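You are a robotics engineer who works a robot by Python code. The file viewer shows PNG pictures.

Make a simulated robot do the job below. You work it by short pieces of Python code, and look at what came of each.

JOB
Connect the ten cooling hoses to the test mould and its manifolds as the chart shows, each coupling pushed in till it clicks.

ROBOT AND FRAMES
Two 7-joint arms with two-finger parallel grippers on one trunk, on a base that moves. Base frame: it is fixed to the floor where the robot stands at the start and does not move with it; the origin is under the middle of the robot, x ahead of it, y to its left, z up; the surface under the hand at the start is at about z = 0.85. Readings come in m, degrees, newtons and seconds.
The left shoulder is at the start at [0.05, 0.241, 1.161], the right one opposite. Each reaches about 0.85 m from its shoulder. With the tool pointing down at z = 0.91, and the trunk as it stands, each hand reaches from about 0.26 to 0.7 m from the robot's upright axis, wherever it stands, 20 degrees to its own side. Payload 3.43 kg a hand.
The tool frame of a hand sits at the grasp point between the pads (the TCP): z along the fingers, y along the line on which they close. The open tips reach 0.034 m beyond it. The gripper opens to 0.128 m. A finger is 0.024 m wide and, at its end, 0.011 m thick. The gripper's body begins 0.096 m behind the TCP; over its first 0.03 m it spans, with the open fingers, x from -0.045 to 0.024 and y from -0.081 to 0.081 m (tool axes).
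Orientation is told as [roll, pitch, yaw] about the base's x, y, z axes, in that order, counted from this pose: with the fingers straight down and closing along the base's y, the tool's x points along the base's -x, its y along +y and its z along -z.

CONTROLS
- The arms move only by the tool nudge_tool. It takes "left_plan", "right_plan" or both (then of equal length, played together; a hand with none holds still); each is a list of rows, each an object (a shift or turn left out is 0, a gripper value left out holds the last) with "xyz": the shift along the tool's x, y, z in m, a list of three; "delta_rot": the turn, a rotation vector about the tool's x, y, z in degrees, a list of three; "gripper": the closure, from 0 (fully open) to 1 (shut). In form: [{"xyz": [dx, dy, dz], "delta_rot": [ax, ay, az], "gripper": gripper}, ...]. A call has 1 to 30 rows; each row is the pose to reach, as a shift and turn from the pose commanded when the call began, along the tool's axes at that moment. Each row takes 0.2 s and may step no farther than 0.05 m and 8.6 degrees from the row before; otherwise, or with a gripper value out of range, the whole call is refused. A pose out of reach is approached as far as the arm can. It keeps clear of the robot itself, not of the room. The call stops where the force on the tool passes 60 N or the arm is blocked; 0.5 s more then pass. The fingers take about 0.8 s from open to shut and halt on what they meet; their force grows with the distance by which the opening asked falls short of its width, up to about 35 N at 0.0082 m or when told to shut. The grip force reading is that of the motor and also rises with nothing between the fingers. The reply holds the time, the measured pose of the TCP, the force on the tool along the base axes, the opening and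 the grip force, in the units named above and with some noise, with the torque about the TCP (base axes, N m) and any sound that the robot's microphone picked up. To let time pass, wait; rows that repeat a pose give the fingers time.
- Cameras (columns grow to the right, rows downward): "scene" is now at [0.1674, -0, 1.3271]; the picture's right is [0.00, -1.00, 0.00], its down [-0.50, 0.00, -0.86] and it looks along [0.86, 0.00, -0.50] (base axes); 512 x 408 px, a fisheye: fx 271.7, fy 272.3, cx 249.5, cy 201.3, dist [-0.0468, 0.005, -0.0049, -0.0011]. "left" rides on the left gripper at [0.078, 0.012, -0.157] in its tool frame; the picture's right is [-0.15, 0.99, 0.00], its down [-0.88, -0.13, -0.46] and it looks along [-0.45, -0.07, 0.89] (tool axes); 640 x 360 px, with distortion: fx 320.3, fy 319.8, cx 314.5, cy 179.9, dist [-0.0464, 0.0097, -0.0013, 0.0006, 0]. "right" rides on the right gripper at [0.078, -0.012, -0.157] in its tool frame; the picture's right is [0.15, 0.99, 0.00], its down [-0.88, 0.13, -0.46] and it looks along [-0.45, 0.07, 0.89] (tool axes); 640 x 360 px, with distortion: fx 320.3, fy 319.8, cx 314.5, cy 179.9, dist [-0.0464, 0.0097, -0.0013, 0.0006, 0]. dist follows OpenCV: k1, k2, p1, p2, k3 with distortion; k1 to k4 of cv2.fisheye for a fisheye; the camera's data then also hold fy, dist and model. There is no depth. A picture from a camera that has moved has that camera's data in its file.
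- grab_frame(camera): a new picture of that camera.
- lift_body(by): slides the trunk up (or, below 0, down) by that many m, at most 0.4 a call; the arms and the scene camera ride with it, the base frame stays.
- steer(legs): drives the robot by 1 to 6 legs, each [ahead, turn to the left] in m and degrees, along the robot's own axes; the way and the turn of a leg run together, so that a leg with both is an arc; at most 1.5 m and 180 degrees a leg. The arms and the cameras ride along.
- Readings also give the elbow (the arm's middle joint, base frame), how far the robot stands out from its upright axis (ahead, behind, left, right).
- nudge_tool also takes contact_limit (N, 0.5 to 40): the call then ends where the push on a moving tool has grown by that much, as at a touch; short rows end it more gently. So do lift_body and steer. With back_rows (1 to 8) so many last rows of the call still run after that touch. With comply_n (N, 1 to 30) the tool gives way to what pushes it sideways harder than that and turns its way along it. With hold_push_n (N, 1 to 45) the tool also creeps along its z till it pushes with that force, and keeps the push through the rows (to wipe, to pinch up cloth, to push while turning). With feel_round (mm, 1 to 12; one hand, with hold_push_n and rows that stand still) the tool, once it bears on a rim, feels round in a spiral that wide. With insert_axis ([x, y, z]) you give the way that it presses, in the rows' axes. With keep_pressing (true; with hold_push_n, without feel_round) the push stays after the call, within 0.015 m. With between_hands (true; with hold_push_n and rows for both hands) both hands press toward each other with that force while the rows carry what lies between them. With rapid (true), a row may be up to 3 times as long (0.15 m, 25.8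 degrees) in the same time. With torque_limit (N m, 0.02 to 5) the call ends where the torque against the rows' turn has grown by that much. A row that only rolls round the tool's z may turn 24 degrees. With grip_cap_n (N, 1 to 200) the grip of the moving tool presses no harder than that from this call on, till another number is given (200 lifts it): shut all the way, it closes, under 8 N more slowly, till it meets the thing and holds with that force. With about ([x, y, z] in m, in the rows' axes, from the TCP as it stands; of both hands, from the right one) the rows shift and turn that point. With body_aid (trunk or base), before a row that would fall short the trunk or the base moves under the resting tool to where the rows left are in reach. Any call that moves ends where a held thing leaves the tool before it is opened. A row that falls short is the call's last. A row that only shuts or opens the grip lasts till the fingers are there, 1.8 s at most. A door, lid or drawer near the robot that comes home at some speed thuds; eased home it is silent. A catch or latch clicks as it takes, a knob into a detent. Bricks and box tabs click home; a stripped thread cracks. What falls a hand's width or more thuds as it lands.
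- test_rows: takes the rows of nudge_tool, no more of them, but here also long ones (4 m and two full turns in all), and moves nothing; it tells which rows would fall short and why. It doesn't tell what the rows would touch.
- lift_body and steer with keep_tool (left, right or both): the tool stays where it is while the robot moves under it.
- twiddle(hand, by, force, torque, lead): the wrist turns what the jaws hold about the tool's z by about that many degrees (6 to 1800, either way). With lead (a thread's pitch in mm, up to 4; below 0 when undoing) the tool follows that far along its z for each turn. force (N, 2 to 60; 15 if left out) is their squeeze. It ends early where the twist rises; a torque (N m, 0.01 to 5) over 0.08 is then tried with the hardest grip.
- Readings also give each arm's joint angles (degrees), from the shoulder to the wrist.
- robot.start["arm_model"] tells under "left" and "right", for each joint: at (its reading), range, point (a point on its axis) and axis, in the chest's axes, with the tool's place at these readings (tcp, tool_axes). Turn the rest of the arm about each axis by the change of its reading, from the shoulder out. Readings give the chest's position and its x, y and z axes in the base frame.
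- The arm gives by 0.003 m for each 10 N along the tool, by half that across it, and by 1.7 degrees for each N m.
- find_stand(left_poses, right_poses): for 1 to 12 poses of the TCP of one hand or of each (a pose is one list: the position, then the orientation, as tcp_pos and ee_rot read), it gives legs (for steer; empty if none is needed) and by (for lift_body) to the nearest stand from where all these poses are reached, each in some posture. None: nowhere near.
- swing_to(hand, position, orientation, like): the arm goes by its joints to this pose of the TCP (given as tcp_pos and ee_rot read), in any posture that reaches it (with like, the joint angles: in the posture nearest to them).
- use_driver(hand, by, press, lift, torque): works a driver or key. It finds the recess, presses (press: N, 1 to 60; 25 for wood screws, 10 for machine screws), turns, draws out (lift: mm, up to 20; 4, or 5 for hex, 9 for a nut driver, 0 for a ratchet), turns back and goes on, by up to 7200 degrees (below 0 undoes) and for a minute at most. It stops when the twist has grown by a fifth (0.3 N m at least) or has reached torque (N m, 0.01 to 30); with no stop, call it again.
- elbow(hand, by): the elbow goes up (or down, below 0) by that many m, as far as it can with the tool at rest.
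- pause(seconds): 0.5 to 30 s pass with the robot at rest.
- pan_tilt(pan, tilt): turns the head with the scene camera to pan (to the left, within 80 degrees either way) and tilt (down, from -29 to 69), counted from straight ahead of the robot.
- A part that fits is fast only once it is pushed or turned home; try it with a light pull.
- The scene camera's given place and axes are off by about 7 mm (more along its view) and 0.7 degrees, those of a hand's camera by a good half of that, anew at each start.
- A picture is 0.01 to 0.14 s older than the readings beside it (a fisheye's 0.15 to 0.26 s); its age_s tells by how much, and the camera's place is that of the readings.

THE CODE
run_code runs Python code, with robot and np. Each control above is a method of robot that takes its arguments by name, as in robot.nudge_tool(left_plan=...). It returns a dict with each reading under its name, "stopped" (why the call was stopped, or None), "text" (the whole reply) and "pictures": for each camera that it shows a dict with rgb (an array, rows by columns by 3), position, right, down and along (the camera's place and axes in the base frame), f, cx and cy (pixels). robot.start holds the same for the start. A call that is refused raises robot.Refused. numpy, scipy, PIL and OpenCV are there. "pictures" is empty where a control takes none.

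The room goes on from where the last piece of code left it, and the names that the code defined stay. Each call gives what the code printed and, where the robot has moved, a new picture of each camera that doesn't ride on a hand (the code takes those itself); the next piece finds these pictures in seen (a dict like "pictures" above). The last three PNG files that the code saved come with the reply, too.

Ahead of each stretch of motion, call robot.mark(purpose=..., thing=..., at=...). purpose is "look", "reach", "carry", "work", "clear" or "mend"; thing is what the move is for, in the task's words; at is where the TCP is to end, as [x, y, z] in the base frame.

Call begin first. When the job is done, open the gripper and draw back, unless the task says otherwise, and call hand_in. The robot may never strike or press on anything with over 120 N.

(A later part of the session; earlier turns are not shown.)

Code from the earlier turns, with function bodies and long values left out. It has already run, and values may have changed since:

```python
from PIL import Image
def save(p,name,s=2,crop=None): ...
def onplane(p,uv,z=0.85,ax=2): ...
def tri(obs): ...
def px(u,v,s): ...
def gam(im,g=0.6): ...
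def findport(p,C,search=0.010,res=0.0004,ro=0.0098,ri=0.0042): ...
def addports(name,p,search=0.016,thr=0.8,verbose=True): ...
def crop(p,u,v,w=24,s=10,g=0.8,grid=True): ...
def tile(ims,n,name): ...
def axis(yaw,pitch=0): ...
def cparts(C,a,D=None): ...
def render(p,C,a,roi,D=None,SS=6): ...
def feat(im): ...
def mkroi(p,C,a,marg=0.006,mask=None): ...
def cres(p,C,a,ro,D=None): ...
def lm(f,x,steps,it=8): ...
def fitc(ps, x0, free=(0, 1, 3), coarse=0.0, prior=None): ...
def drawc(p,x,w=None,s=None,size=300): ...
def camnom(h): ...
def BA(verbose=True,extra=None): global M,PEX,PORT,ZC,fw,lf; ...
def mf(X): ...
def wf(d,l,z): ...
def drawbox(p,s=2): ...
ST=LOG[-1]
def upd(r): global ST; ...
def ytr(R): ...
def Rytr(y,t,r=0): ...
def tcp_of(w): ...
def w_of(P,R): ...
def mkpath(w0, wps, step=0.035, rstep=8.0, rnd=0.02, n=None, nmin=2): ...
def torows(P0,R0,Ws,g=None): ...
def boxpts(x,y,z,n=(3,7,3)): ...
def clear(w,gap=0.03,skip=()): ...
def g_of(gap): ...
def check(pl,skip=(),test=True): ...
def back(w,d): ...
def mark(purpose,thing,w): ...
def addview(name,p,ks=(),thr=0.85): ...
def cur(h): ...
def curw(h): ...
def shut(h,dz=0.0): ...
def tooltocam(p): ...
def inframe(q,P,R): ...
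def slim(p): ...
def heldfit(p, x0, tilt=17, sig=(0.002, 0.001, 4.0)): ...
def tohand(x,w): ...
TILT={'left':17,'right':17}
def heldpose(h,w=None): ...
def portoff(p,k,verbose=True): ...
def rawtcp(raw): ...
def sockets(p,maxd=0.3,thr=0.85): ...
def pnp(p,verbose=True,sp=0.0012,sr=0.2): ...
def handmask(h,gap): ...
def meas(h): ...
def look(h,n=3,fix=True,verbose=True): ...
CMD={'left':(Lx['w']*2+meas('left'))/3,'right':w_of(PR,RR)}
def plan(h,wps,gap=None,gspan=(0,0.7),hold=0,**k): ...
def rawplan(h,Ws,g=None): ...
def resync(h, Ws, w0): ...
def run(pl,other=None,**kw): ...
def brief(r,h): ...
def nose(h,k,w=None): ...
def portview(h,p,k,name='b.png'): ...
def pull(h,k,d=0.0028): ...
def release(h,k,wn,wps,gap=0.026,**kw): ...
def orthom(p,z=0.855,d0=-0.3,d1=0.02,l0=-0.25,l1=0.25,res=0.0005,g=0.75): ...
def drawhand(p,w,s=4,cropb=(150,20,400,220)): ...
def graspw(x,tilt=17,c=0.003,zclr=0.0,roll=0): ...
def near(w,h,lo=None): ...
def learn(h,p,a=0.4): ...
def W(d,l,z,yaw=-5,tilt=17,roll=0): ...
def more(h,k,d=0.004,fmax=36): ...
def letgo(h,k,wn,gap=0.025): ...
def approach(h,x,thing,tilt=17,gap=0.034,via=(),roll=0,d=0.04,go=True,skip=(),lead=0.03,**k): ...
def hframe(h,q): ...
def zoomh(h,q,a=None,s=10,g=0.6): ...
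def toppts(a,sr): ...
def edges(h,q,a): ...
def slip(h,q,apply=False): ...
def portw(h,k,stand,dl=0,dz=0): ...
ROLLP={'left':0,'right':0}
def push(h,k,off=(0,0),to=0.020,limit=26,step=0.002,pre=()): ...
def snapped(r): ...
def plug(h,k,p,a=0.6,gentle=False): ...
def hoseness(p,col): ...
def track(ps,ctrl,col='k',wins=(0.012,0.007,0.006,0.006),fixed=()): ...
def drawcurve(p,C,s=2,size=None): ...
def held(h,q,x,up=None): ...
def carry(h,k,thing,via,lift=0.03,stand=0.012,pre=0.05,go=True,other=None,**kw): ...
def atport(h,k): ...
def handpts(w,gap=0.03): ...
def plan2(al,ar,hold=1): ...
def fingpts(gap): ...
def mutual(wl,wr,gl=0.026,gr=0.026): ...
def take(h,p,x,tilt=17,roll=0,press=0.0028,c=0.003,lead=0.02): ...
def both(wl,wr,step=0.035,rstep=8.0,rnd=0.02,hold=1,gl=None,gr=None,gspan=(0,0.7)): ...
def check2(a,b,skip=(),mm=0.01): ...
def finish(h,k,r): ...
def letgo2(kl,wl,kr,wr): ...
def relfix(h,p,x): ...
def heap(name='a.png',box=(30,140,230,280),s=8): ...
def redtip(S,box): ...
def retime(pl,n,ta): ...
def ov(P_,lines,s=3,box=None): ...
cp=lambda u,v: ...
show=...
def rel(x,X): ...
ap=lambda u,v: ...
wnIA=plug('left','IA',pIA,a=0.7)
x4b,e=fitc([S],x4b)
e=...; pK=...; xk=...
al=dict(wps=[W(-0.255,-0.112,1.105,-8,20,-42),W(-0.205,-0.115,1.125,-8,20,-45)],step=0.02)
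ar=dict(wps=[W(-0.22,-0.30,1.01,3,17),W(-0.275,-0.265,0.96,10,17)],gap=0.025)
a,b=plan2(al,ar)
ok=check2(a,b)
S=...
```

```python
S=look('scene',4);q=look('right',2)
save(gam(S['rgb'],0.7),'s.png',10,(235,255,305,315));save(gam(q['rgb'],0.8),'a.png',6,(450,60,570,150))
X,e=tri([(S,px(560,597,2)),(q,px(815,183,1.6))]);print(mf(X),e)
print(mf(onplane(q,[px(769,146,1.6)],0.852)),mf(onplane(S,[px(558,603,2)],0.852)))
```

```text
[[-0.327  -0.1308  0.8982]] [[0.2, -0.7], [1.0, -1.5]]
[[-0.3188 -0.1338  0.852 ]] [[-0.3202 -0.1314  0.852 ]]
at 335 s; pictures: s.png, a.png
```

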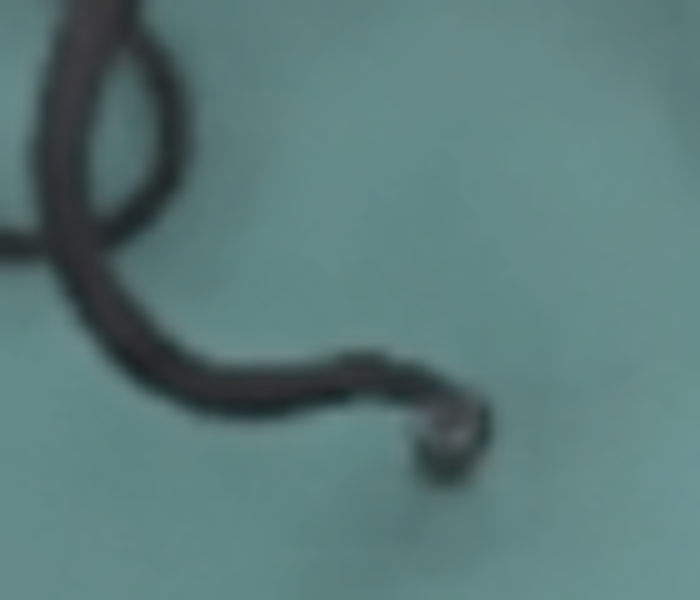

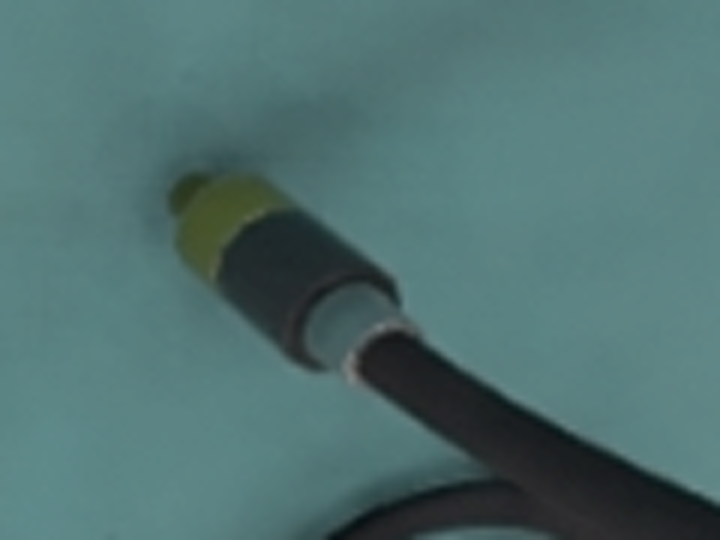

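```python
pl=plan('left',[W(-0.185,-0.115,1.135,-8,20,-45),W(-0.165,-0.112,1.142,-8,20,-45)],step=0.008,hold=1);check(pl)
if 'every row is in reach' in pl['test']['text']:
    mark('carry','black hose for 4 - 7',pl['Ws'][-1]);run(pl)
    S=look('scene',2);save(gam(S['rgb'],0.8),'s.png',2);q=look('right',1);save(gam(q['rgb'],0.8),'a.png',1.6)
```

```text
rows 9 min clearance (0.1594, 'h8') at row 7 end (0.1594, 'h8')
  test: every row is in reach
left t 336.6 | G [0.5742 0.0431 1.1434] [ -8.2  20.  -44.9] err mm [-1.2  0.7  1.4] [-0.2  0.   0.1] F dlz [ 0.2  0.5 -0.6] gap 0.015 35.0 q [118, 44, -107, 113, 118, -38, 60] elb z 1.34
at 337 s; pictures: scene, s.png, a.png
```

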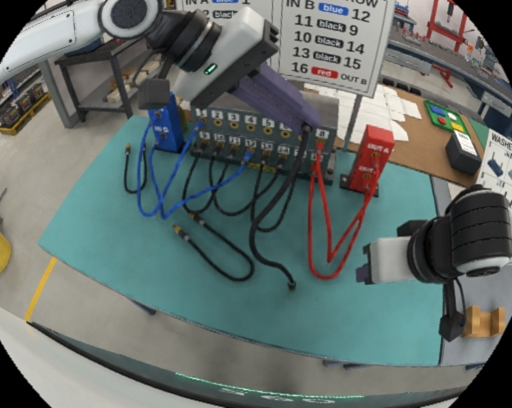

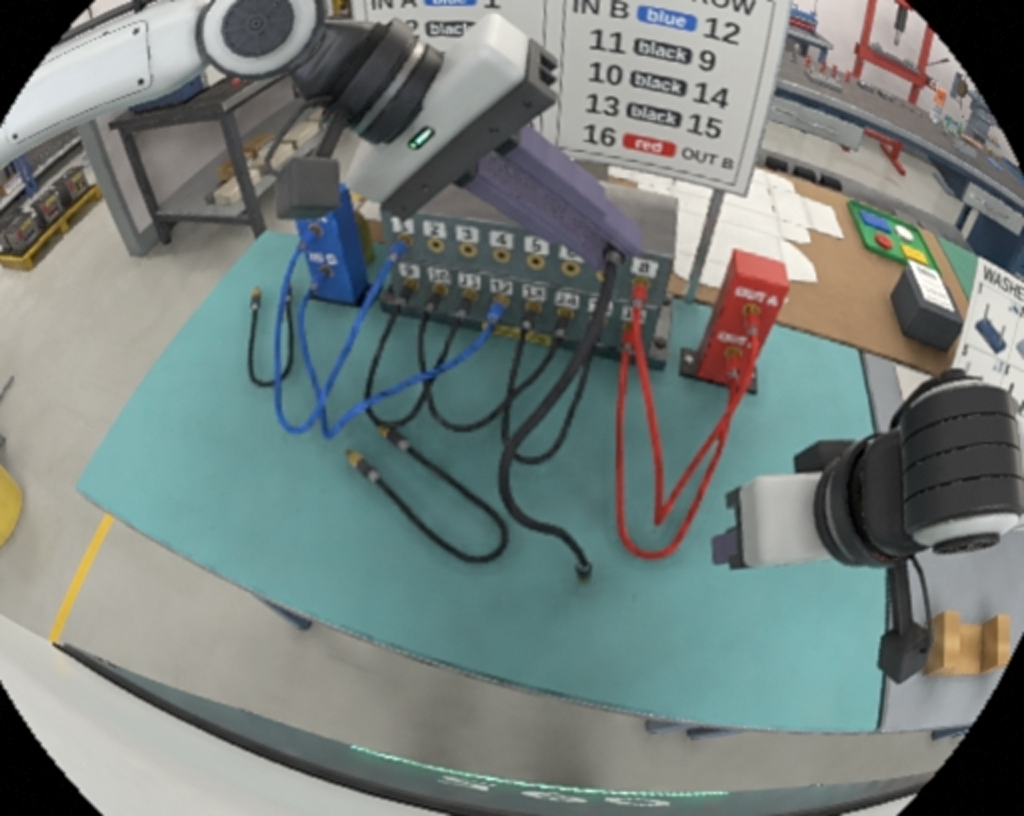

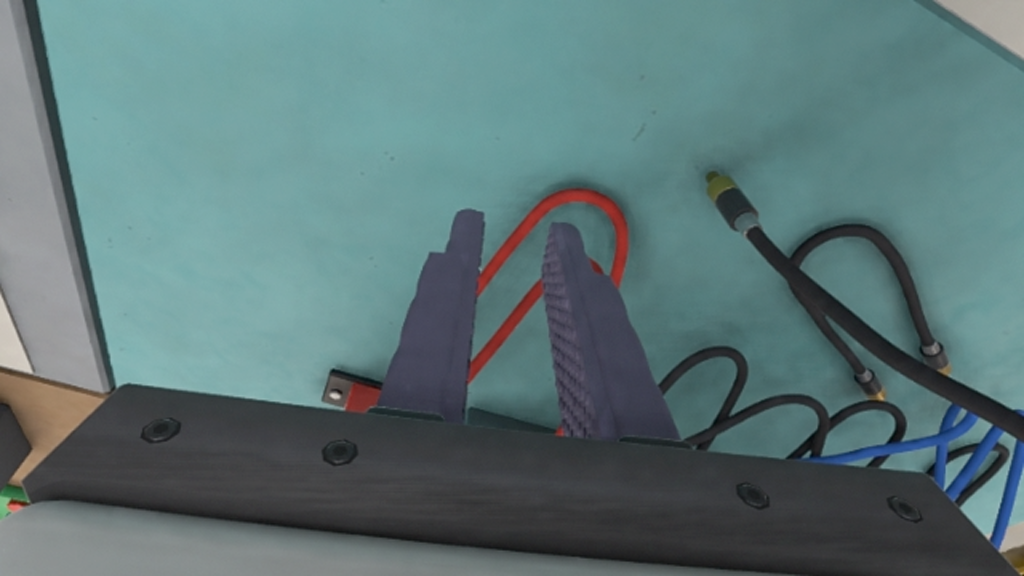

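```python
S=look('scene',2);q=look('right',1);save(gam(q['rgb'],0.8),'a.png',1.6)
X,e=tri([(S,px(583,570,2)),(q,px(747,223,1.6))]);print(mf(X),e)
X,e=tri([(S,px(585,580,2)),(q,px(712,175,1.6))]);print(mf(X),e)
X,e=tri([(S,px(545,527,2)),(q,px(900,365,1.6))]);print(mf(X),e)
```

```text
[[-0.2954 -0.1449  0.8986]] [[0.5, -1.3], [1.8, -2.7]]
[[-0.2905 -0.1513  0.8528]] [[0.0, -0.0], [0.0, -0.0]]
[[-0.3033 -0.1045  0.985 ]] [[0.3, -0.7], [1.2, -1.4]]
at 337 s; pictures: a.png
```

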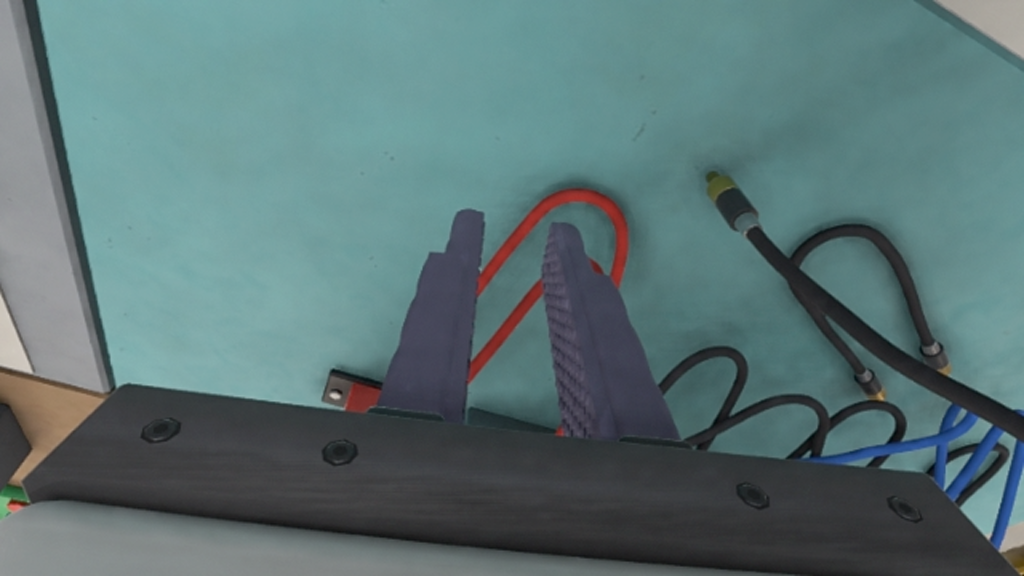

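```python
A=mkpath(CMD['left'],[W(-0.145,-0.10,1.152,-8,20,-45),W(-0.115,-0.085,1.152,-8,20,-45)],step=0.012)
B=mkpath(A[-1],[W(-0.135,-0.088,1.128,-8,20,-45),W(-0.225,-0.095,1.05,-8,19,-45),W(-0.27,-0.075,0.96,-8,17,-45),W(-0.275,-0.045,0.905,-6,17,-45)],step=0.024,rnd=0.015)
pl=rawplan('left',np.r_[A,[A[-1]],B]);check(pl);print(min(mutual(w,CMD['right']) for w in pl['Ws']))
if 'every row is in reach' in pl['test']['text']:
    mark('carry','black hose for 4 - 7',pl['Ws'][-1]);run(pl)
    S=look('scene',3);save(gam(S['rgb'],0.8),'s.png',2);q=look('right',2);save(gam(q['rgb'],0.8),'a.png',1.6)
```

```text
rows 24 min clearance (0.1321, 'h8') at row 12 end (0.1776, 'h13')
  test: every row is in reach
0.10474035532350777
left t 341.9 | G [0.4723 0.1185 0.9055] [ -5.9  16.9 -45. ] err mm [ 0.6 -0.2  0.5] [ 0.1 -0.1 -0. ] F dlz [-0.8 -0.6 -0.3] gap 0.015 35.4 q [93, 61, -125, 130, 71, -17, 71] elb z 1.23
at 342 s; pictures: scene, s.png, a.png
```

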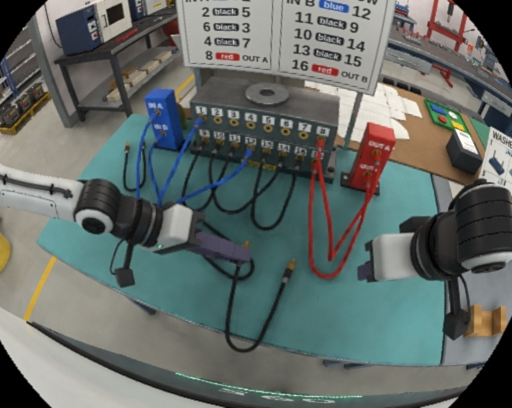

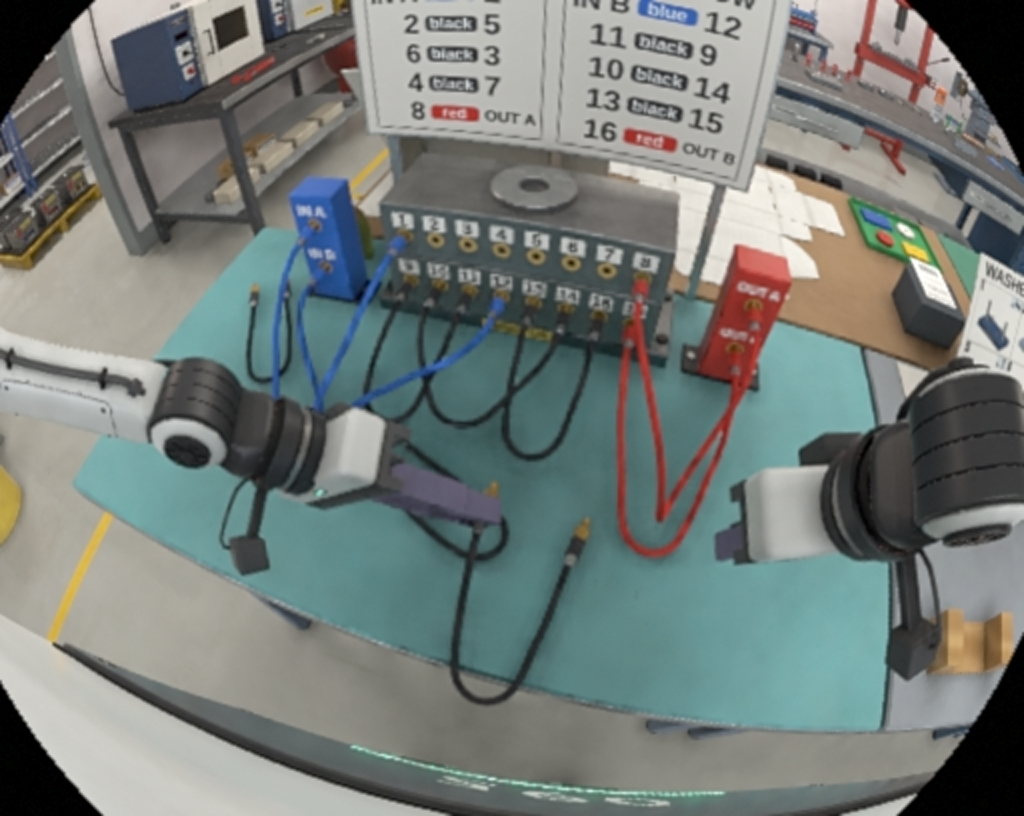

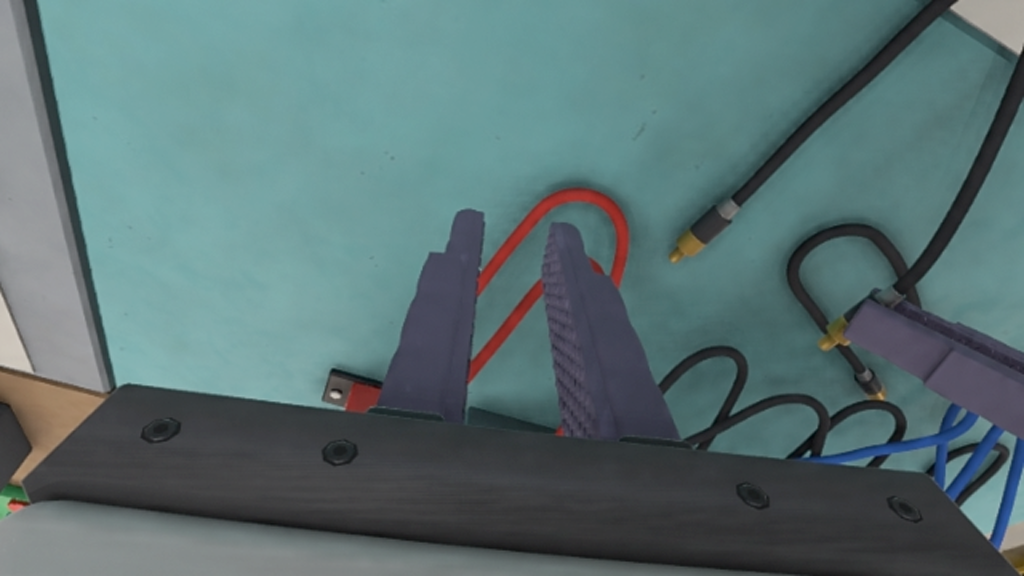

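```python
X=onplane(S,[px(576,547,2)],ZC)[0];xf,e=fitc([S,q],[X[0],X[1],ZC,-25,0],free=(0,1,2,3,4),coarse=0.003);print(xf,e,mf(xf[:3]))
Image.fromarray(np.hstack([drawc(S,xf,w=22,size=500),drawc(q,xf,size=500)])).save('a.png')
for rl in(0,4,8):
    wg=graspw(np.r_[xf[:2],ZC,xf[3],0],16,roll=rl);print(rl,[round(mutual(CMD['left'],back(wg,d),0.015,0.028),3) for d in(0,0.04,0.08)],robot.test_rows(right_plan=torows(*tcp_of(CMD['right']),[back(wg,0.06),wg]))['text'][:200])
for t in(16,20,22):
    TILT['right']=t
    print(t,[robot.test_rows(right_plan=torows(*tcp_of(CMD['right']),[portw('right',k,0.1),portw('right',k,0.012),portw('right',k,-0.02)]))['text'][:120] for k in(7,6,5)])
```

```text
[  0.4752   0.0295   0.8586 -13.7149   2.9986] 0.10680532510509365 [[-0.2637 -0.1336  0.8586]]
0 [0.034, 0.042, 0.045] every row is in reach
4 [0.043, 0.048, 0.052] every row is in reach
8 [0.046, 0.052, 0.057] every row is in reach
16 ['every row is in reach', 'every row is in reach', 'every row is in reach']
20 ['every row is in reach', 'every row is in reach', 'every row is in reach']
22 ['every row is in reach', 'every row is in reach', 'every row is in reach']
at 342 s; pictures: scene, a.png
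```

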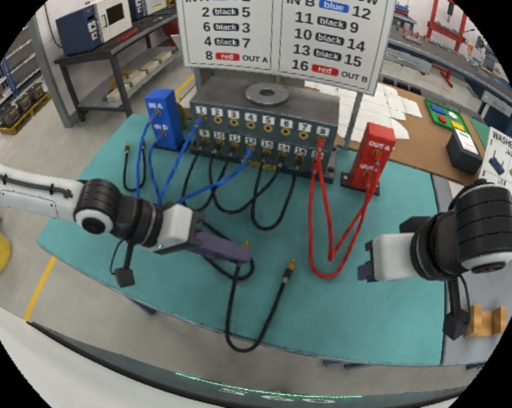

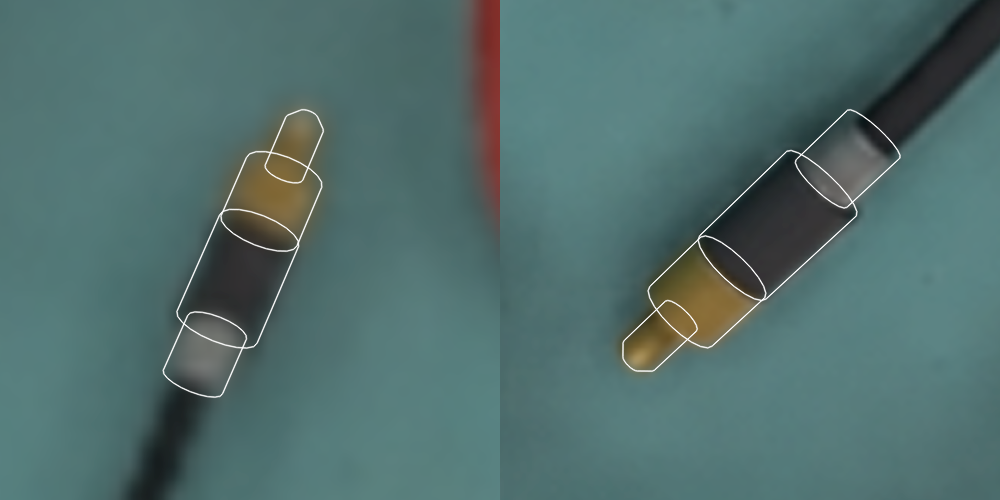

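```python
xf=np.r_[xf[:2],ZC,xf[3],0]
wg=graspw(xf,17,roll=2);pl=plan('right',[back(wg,0.085)+[0,-0.03,0,4,0,0],back(wg,0.065),back(wg,0.04)],gap=0.027,hold=1);print(min(mutual(CMD['left'],w,0.015,0.027) for w in pl['Ws']))
pK,xk,e=approach('right',xf,'other end of the black hose',tilt=17,roll=2,gap=0.027,via=[back(wg,0.085)+[0,-0.03,0,4,0,0]],lead=0.025)
S=look('scene',3);print(fitc([S,pK],xk,free=(0,1,2,3,4)))
```

```text
0.04610036216943376
rows 8 min clearance (0.1713, 'h15') at row 6 end (0.1713, 'h15')
  test: every row is in reach
   at grasp (0.1619, 'h15')
right t 343.6 | G [0.4655 0.0299 0.895 ] [-13.8  16.7   1.8] err mm [-1.6 -0.2 -0.7] [-0.1 -0.3 -0.2] F dlz [ 0.7 -0.3 -0.2] gap 0.0268 0.1 q [75, 16, -93, 121, 59, -98, 120] elb z 1.15
   fit [  0.472    0.0296   0.8595 -12.9521   0.    ] 0.1 moved [-3.2  0.1  0.   0.8  0. ]
(array([  0.4745,   0.0294,   0.856 , -13.11  ,   2.0309]), 0.13085351867341455)
at 344 s; pictures: scene, a.png
```

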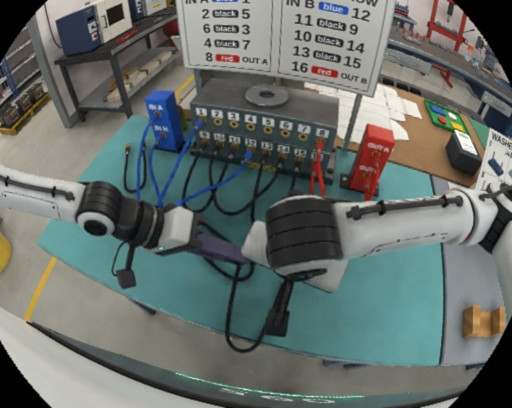

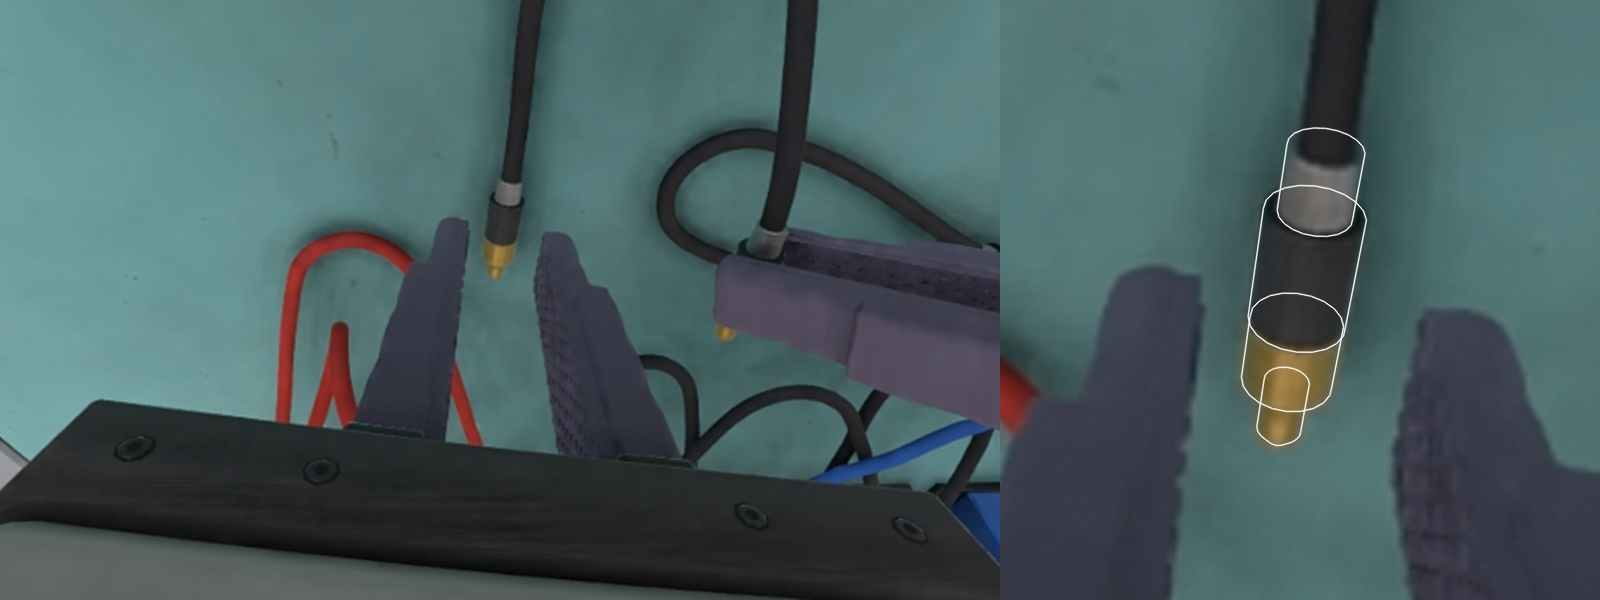

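```python
xk[:2]+=0.001*axis(xk[3],0)[:2]
mark('reach','other end of the black hose',graspw(xk,17,roll=2))
q=take('right',pK,relfix('right',pK,xk),tilt=17,roll=2,press=0.0024)
ROLLP['left']=-20;ROLLP['right']=16
def pair(kl,kr,go=True,thing=''):
    L,R_=CMD['left'].copy(),CMD['right'].copy()
    pL,pR=portw('left',kl,0.045),portw('right',kr,0.045);eL,eR=portw('left',kl,0.012),portw('right',kr,0.012)
    def mid(a,b,f,z,fr): w=a+(b-a)*f;w[2]=z;w[3:]=a[3:]+(b-a)[3:]*fr;return w
    wl=[L+[0,0,0.03,0,0,0],mid(L,pL,0.25,1.0,0.55),mid(L,pL,0.75,1.012,1.0),pL+[0,0,0.003,0,0,0],eL]
    wr=[R_+[0,0,0.035,0,0,2],mid(R_,pR,0.25,0.99,0.8),mid(R_,pR,0.75,1.012,1.0),pR+[0,0,0.003,0,0,0],eR]
    a,b=both(wl,wr,step=0.028,rnd=0.018);ok=check2(a,b)
    print('  at full push',mutual(portw('left',kl,-0.02),eR,0.015,0.015),mutual(portw('left',kl,-0.012),portw('right',kr,-0.012),0.025,0.025),clear(portw('left',kl,-0.012),0.025),clear(portw('right',kr,-0.012),0.025))
    if ok and go:
        mark('carry',thing,eR);run(a,b);return True
    return False
if 0.0135<ST['right_finger_gap']<0.016: pair(4,7,go=False)
```

```text
right t 345.1 | G [0.4767 0.0289 0.8567] [-12.8  16.9   1.9] err mm [-0.8 -0.1  1.6] [ 0.2 -0.1 -0.1] F dlz [-0.5  1.2  6.8] gap 0.0267 0.0 q [72, 17, -97, 118, 53, -93, 116] elb z 1.13
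right t 345.9 | G [0.4769 0.0261 0.8561] [-12.8  16.8   1.6] err mm [-0.6 -2.9  1. ] [ 0.2 -0.2 -0.4] F dlz [-1.  -1.7  6.2] gap 0.0146 35.1 q [72, 17, -97, 118, 53, -94, 116] elb z 1.13
   in hand [-0.0035  0.      0.0021  0.      0.    ] 0.15 | up by picture pose 0.0020
rows 16 min clearance (0.031, 'mould') at row 14 end (0.031, 'mould')
rows 16 min clearance (0.012, 'p8') at row 13 end (0.012, 'p8')
hands apart min 0.039 at row 0, end 0.058 grip points up to 0.118 apart
  test: every row is in reach
  at full push 0.06054536211128906 0.057837414897304935 (0.007, 'mould') (0.0061, 'mould')
at 346 s; pictures: scene, b.png
```

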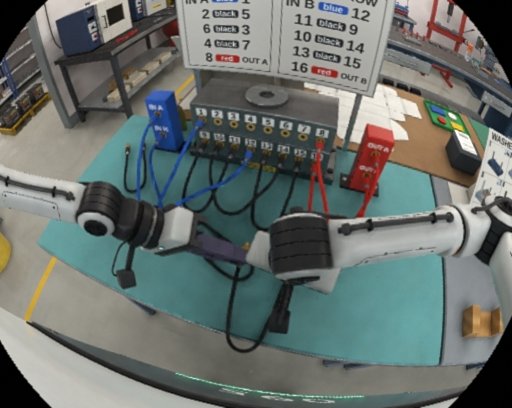

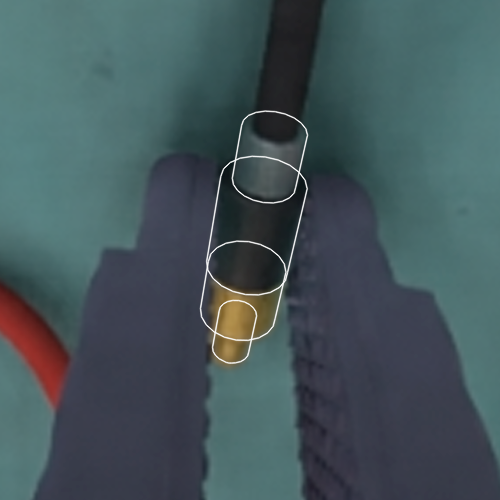

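```python
ROLLP['left']=-15;ROLLP['right']=12
if pair(4,7,thing='black hose for 4 - 7'):
    pl_=atport('left',4);Image.open('b.png').save('a.png');pr_=atport('right',7)
```

```text
rows 16 min clearance (0.031, 'mould') at row 14 end (0.031, 'mould')
rows 16 min clearance (0.013, 'p8') at row 14 end (0.013, 'p8')
hands apart min 0.033 at row 10, end 0.038 grip points up to 0.119 apart
  test: every row is in reach
  at full push 0.04067339488233841 0.03796793902763489 (0.007, 'mould') (0.0061, 'mould')
left t 349.4 | G [0.7076 0.1616 0.9863] [ -5.1  17.4 -15.2] err mm [-0.4 -0.6  2.5] [-0.1  0.4 -0.2] F dlz [ 0.1  0.2 -0.9] gap 0.015 34.9 q [104, 31, -112, 83, 104, -55, 44] elb z 1.29
right t 349.4 | G [0.6977 0.0447 0.984 ] [-4.9 17.  11.7] err mm [-0.8  0.7 -0.4] [ 0.1 -0.  -0.3] F dlz [ 0.3  0.6 -0.1] gap 0.0146 35.5 q [84, 17, -80, 80, 71, -80, 70] elb z 1.20
pnp [2, 6, 7] res 0.08000000000000002 shift mm [ 0.3 -0.8 -0.5] [ 0.03  0.02 -0.08] G shift [ 0.1 -0.8 -0.6]
   edges [133.  149.1 175.5] model [133.4 150.4 176.9] shift [ 0.1  0.1 -0.1] -> along,up mm [-0.  -0.1] pitch -0.4
   by picture: nose vs socket mm [-11.5  -1.3   2.3] angles [ -0.2   0.4 -15.2]
pnp [4, 5] res 0.08000000000000002 shift mm [ 0.6 -0.9  0.8] [ 0.02 -0.12 -0.09] G shift [ 1.  -1.   1.1]
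   edges [128.3 144.  170.1] model [128.7 145.4 171.6] shift [ 0.  -0.4 -0.3] -> along,up mm [ 0.  -0.3] pitch -0.5
   by picture: nose vs socket mm [-11.5   0.5   0.6] angles [-0.   0.2 11.7]
at 349 s; pictures: scene, a.png, b.png
```

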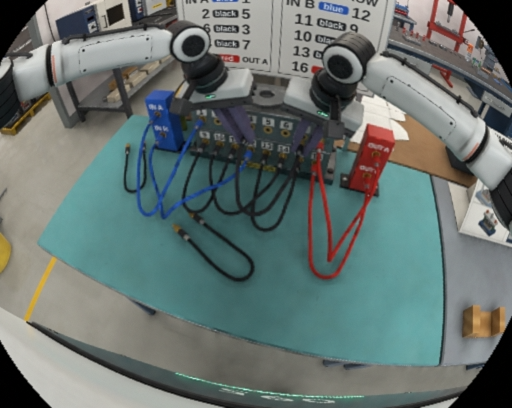

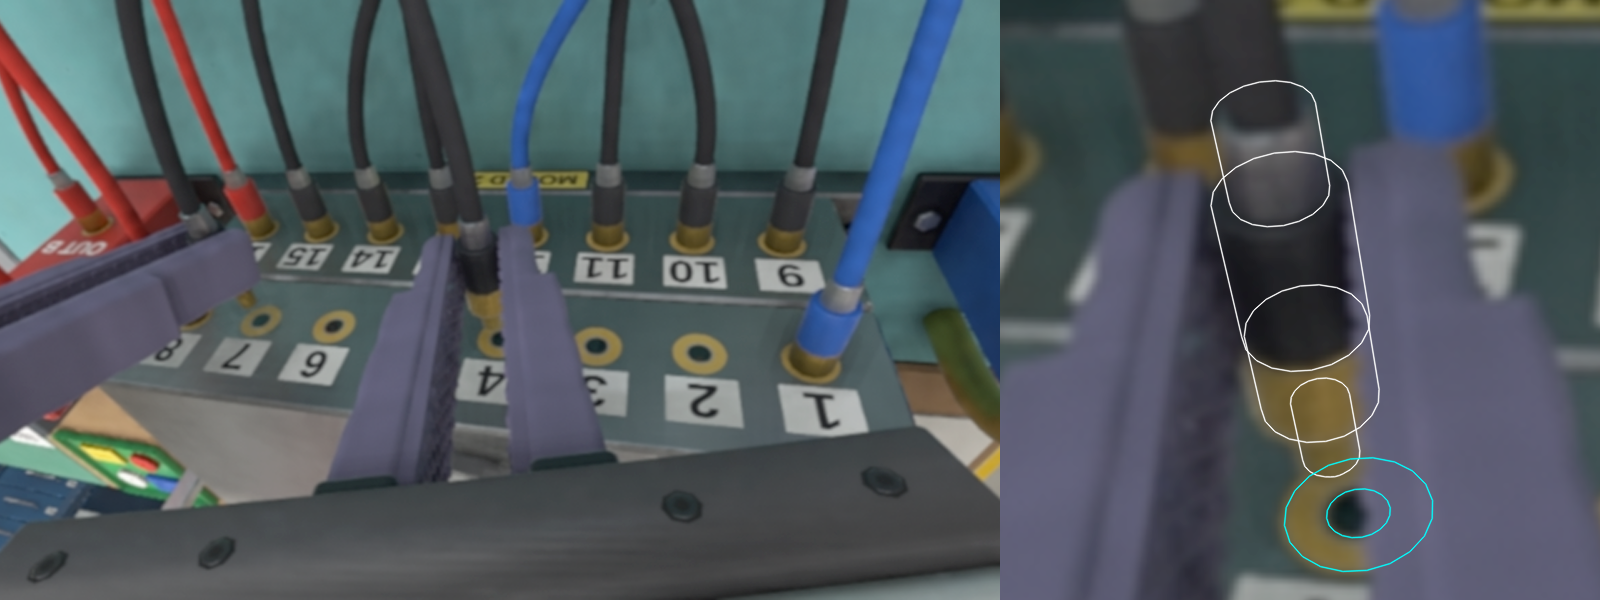

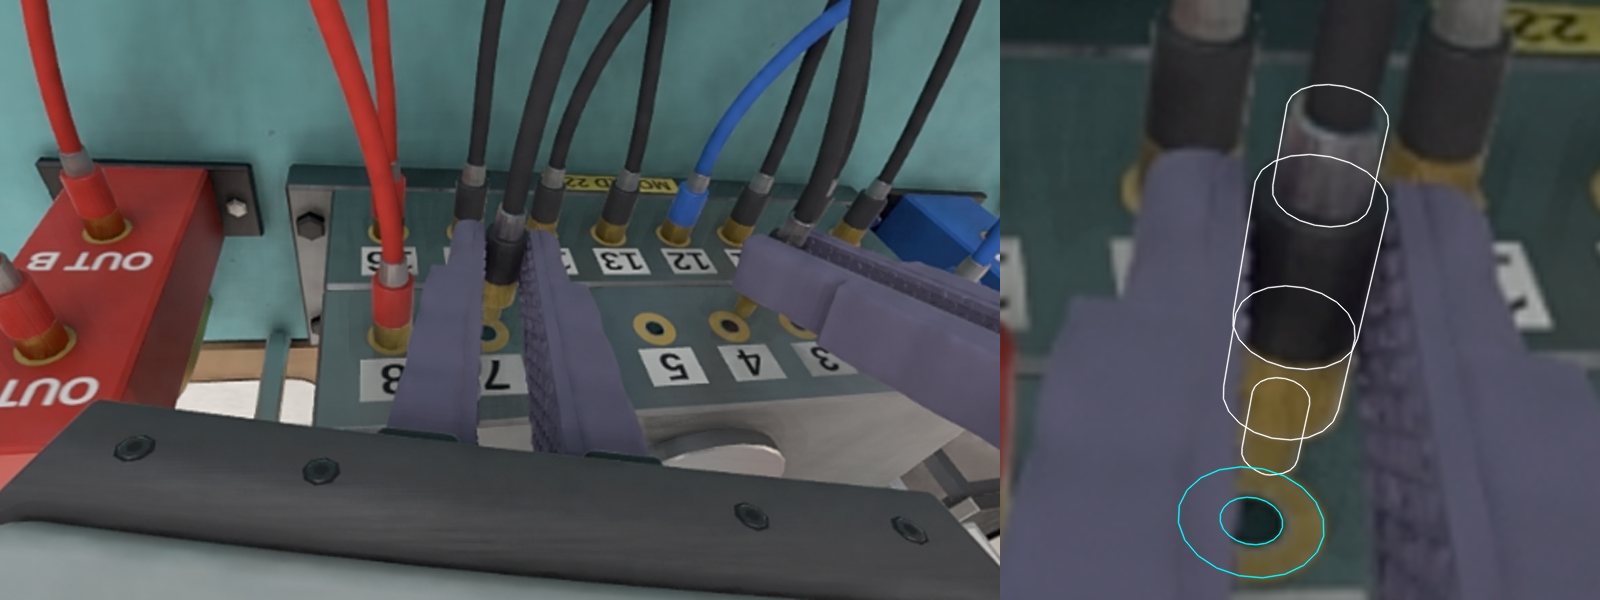

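```python
wl_=plug('left',4,pl_,a=0.9);Image.open('b.png').save('a.png')
wr_=plug('right',7,pr_,a=0.6) if wl_ is not None else None
print(wl_,wr_)
```

```text
left t 352.6 | G [0.7316 0.1618 0.9837] [ -5.1  15.8 -14.7] err mm [-8.3  2.3 -0.1] [-0.  -1.2  0.3] F dlz [-15.2   0.3   3.9] gap 0.015 35.0 q [102, 26, -111, 72, 108, -58, 38] elb z 1.28
    ['heard: snap']
   nose vs socket mm [11.6  1.4 -0.8] torque [0.03, 0.21, -0.03]
left t 353.3 | G [0.732  0.1607 0.9844] [ -5.1  17.2 -14.8] err mm [3.3 0.3 0.6] [-0.1  0.2  0.2] F dlz [ 6.2 -1.7 -2.4] gap 0.015 34.3 q [103, 27, -111, 75, 106, -56, 40] elb z 1.28
   pull 6.2 N, nose [12.   0.6  0.7]
pnp [2, 6, 7] res 0.06 shift mm [-0.  -0.9 -0.6] [-0.04  0.04  0.  ] G shift [-0.1 -1.  -0.6]
   by picture: nose vs socket mm [12.6  0.3 -0.2] angles [ -0.    0.2 -14.8]
right t 356.5 | G [0.7217 0.0414 0.984 ] [-5.  15.6 12.2] err mm [-8.7  0.3 -0.4] [ 0.  -1.4  0.2] F dlz [-15.3  -2.    2.5] gap 0.0146 34.9 q [84, 14, -78, 72, 72, -80, 64] elb z 1.20
    ['heard: snap']
   nose vs socket mm [11.3 -0.3 -1.1] torque [-0.03, 0.29, -0.01]
right t 357.3 | G [0.7216 0.0425 0.9831] [-5.1 17.  12.3] err mm [ 2.6  0.4 -1.2] [-0.1 -0.   0.3] F dlz [ 5.5  0.7 -1.1] gap 0.0146 34.9 q [83, 15, -78, 74, 71, -79, 66] elb z 1.20
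   pull 5.5 N, nose [11.1  0.6 -1.3]
pnp [5] res 0.020000000000000004 shift mm [ 0.9 -0.7  0.4] [-0.03 -0.09 -0.1 ] G shift [ 1.2 -1.   0.6]
   by picture: nose vs socket mm [12.1 -0.2  0.3] angles [-0.1  0.1 12.4]
[  0.7315   0.1602   0.9838  -5.0157  17.     -15.    ] [ 0.7217  0.0419  0.9844 -5.0157 17.     12.    ]
at 357 s; pictures: scene, a.png, b.png
```

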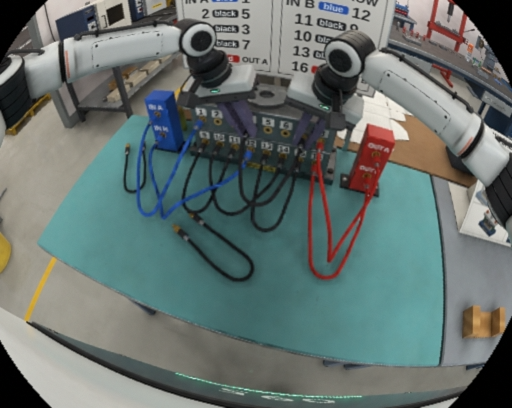

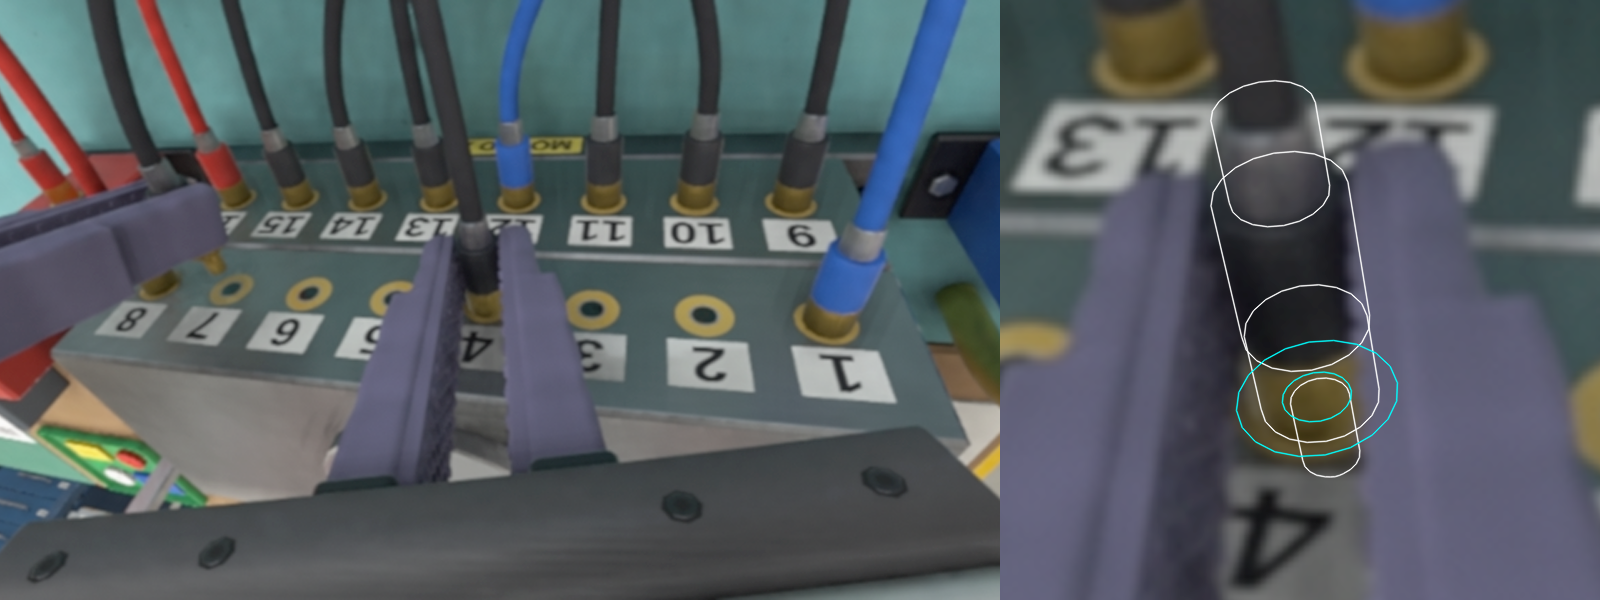

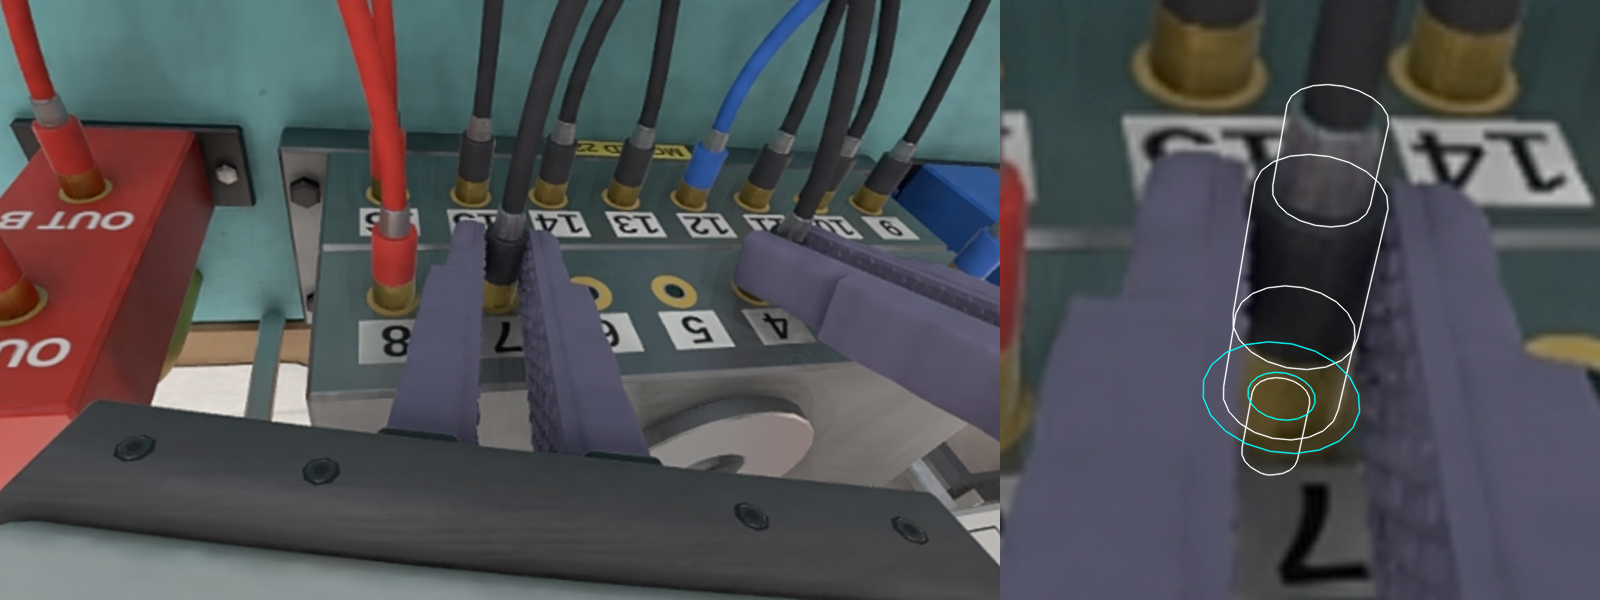

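```python
S=look('scene',4);x3,e=fitc([S],[0.5225,0.265,ZC,59,0],coarse=0.004);print(x3,e,mf(x3[:3]))
letgo2(4,wl_,7,wr_)
wg=graspw(x3,17)
al=dict(wps=[back(wl_,0.045),back(wl_,0.055)+[-0.07,0.03,0.0,15,0,8],back(wg,0.125),back(wg,0.08),back(wg,0.04)],gap=0.03,gspan=(0.3,0.8))
ar=dict(wps=[back(wr_,0.045),back(wr_,0.06)+[-0.07,-0.04,0.0,3,0,-4],W(-0.22,-0.22,1.02,5,17,3),W(-0.27,-0.19,0.965,10,17,2)])
a,b=plan2(al,ar);ok=check2(a,b,skip=(4,7))
if ok:
    mark('reach','black hose for 6 - 3',wg);run(a,b)
    pK=look('left');learn('left',pK);xk,e=fitc([pK],x3,coarse=0.003);print(xk,e,((xk-x3)*[1e3,1e3,1e3,1,1]).round(1));show(pK,xk,'a.png')
```

```text
[ 0.5223  0.2643  0.8595 59.2322  0.    ] 0.04978103740394135 [[-0.2374  0.1044  0.8595]]
left t 358.3 | G [0.7311 0.1623 0.983 ] [ -5.   16.6 -15. ] err mm [-0.4  2.1 -0.8] [ 0.  -0.4 -0. ] F dlz [-0.4 -0.3 -0.7] gap 0.025 0.0 q [102, 27, -111, 74, 107, -57, 39] elb z 1.28
right t 358.3 | G [0.7204 0.0422 0.984 ] [-5.1 17.  12.3] err mm [-1.3  0.2 -0.4] [-0.1 -0.   0.3] F dlz [ 0.3 -0.7  0.5] gap 0.0247 0.0 q [83, 15, -78, 74, 71, -79, 66] elb z 1.20
rows 16 min clearance (0.0102, 'mould') at row 0 end (0.1174, 'h1')
rows 16 min clearance (0.0071, 'p8') at row 1 end (0.1767, 'hOA')
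hands apart min 0.042 at row 0, end 0.070 grip points up to 0.297 apart
  test: every row is in reach
left t 361.8 | G [0.5178 0.2597 0.8946] [59.3 17.   0.2] err mm [-0.4  2.3 -0.7] [0.  0.  0.2] F dlz [ 0.5 -0.1  0.4] gap 0.0302 0.1 q [109, 31, -127, 118, 81, -73, 144] elb z 1.30
right t 361.8 | G [ 0.4644 -0.0276  0.9654] [10.1 17.2  2.3] err mm [ 0.4 -1.5  0.4] [0.1 0.2 0.3] F dlz [-0.6  0.3  0.3] gap 0.0247 0.1 q [82, 34, -84, 136, 69, -94, 91] elb z 1.19
[ 0.5226  0.2653  0.8595 59.9245  0.    ] 0.10951853731186525 [0.4 1.1 0.  0.7 0. ]
at 362 s; pictures: scene, a.png
```

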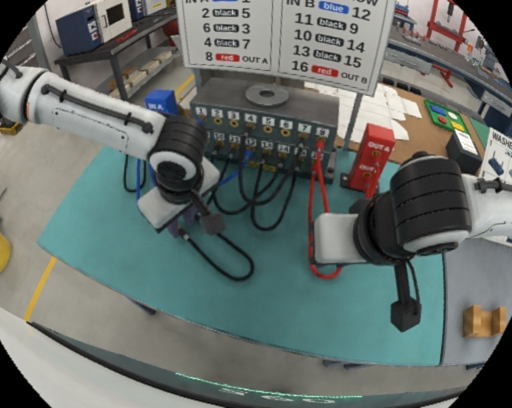

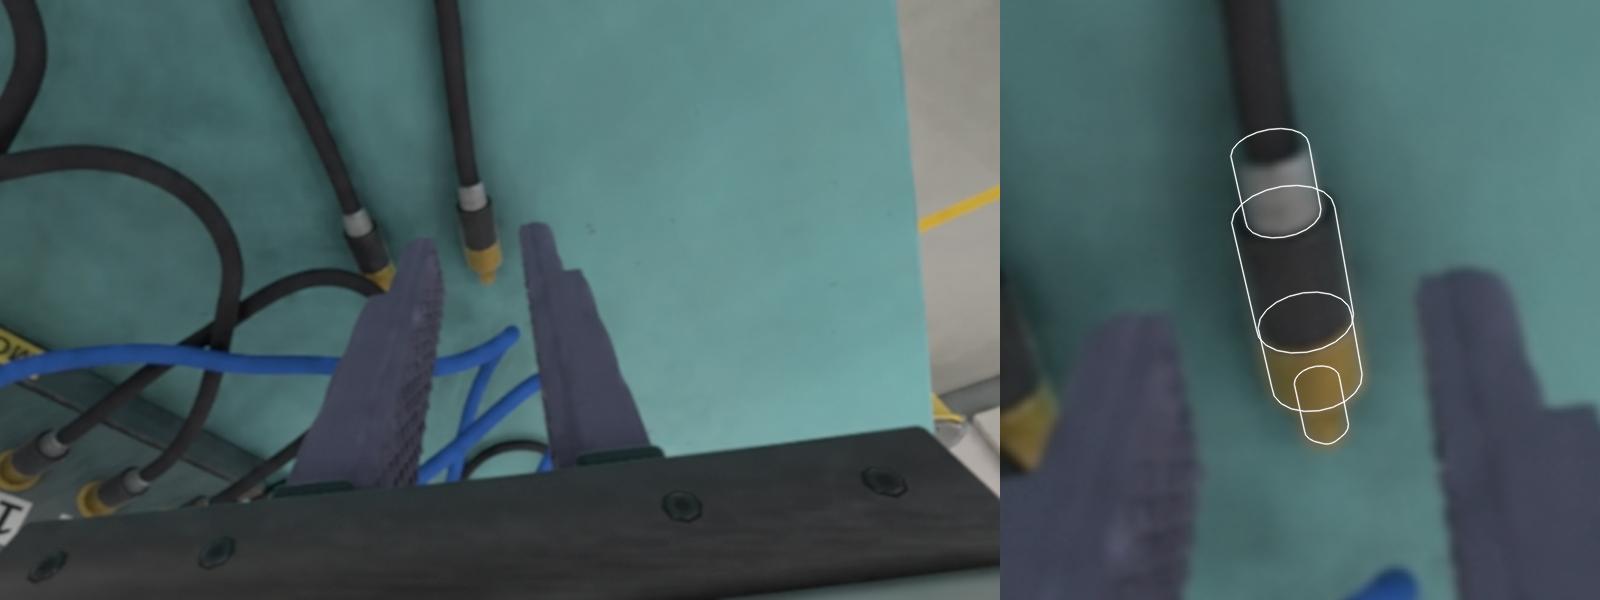

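```python
mark('reach','black hose for 6 - 3',graspw(xk,17))
q=take('left',pK,relfix('left',pK,xk),tilt=17,press=0.0025)
if 0.0135<ST['left_finger_gap']<0.016:
    pl=plan('left',[CMD['left']+[-0.003,-0.005,0.013,0,0,0],W(-0.268,0.042,0.872,56,17,0),W(-0.275,0.045,0.885,22,17,-18),W(-0.272,0.075,0.90,-3,17,-42)],step=0.02,rnd=0.012,hold=1);c=check(pl)
    m=[mutual(w,CMD['right'],0.015,0.025) for w in pl['Ws']];print(np.round(m,3))
    if 'every row is in reach' in pl['test']['text'] and min(m)>0.02:
        mark('carry','black hose for 6 - 3',pl['Ws'][-1]);run(pl)
        S=look('scene',3);save(gam(S['rgb'],0.8),'s.png',2);q=look('right',2);save(gam(q['rgb'],0.8),'a.png',1.6)
```

```text
left t 363.3 | G [0.5228 0.2666 0.8569] [59.8 17.   0.1] err mm [-1.9 -0.3  2.3] [-0.1 -0.   0.1] F dlz [-1.3 -1.6  3.9] gap 0.0301 0.1 q [101, 33, -126, 115, 75, -73, 143] elb z 1.27
left t 364.1 | G [0.5244 0.2672 0.8565] [59.7 17.   0. ] err mm [-0.3  0.3  1.9] [-0.2 -0.   0. ] F dlz [-1.8  0.6  3. ] gap 0.0147 34.7 q [101, 33, -126, 115, 74, -73, 144] elb z 1.27
   in hand [-0.0022  0.0003  0.0028  0.      0.    ] 0.14 | up by picture pose 0.0019
rows 17 min clearance (0.1021, 'h1') at row 0 end (0.1742, 'h11')
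  test: every row is in reach
[0.095 0.084 0.07  0.059 0.048 0.048 0.067 0.095 0.112 0.13  0.152 0.176 0.197 0.219 0.229 0.231 0.231]
left t 367.7 | G [0.4844 0.2381 0.9014] [ -2.6  16.9 -41.9] err mm [-0.8  0.1  1.4] [ 0.4 -0.1  0.1] F dlz [-1.1 -0.4 -1.1] gap 0.0147 34.8 q [92, 81, -122, 124, 107, -28, 24] elb z 1.22
at 368 s; pictures: scene, b.png, s.png, a.png
```

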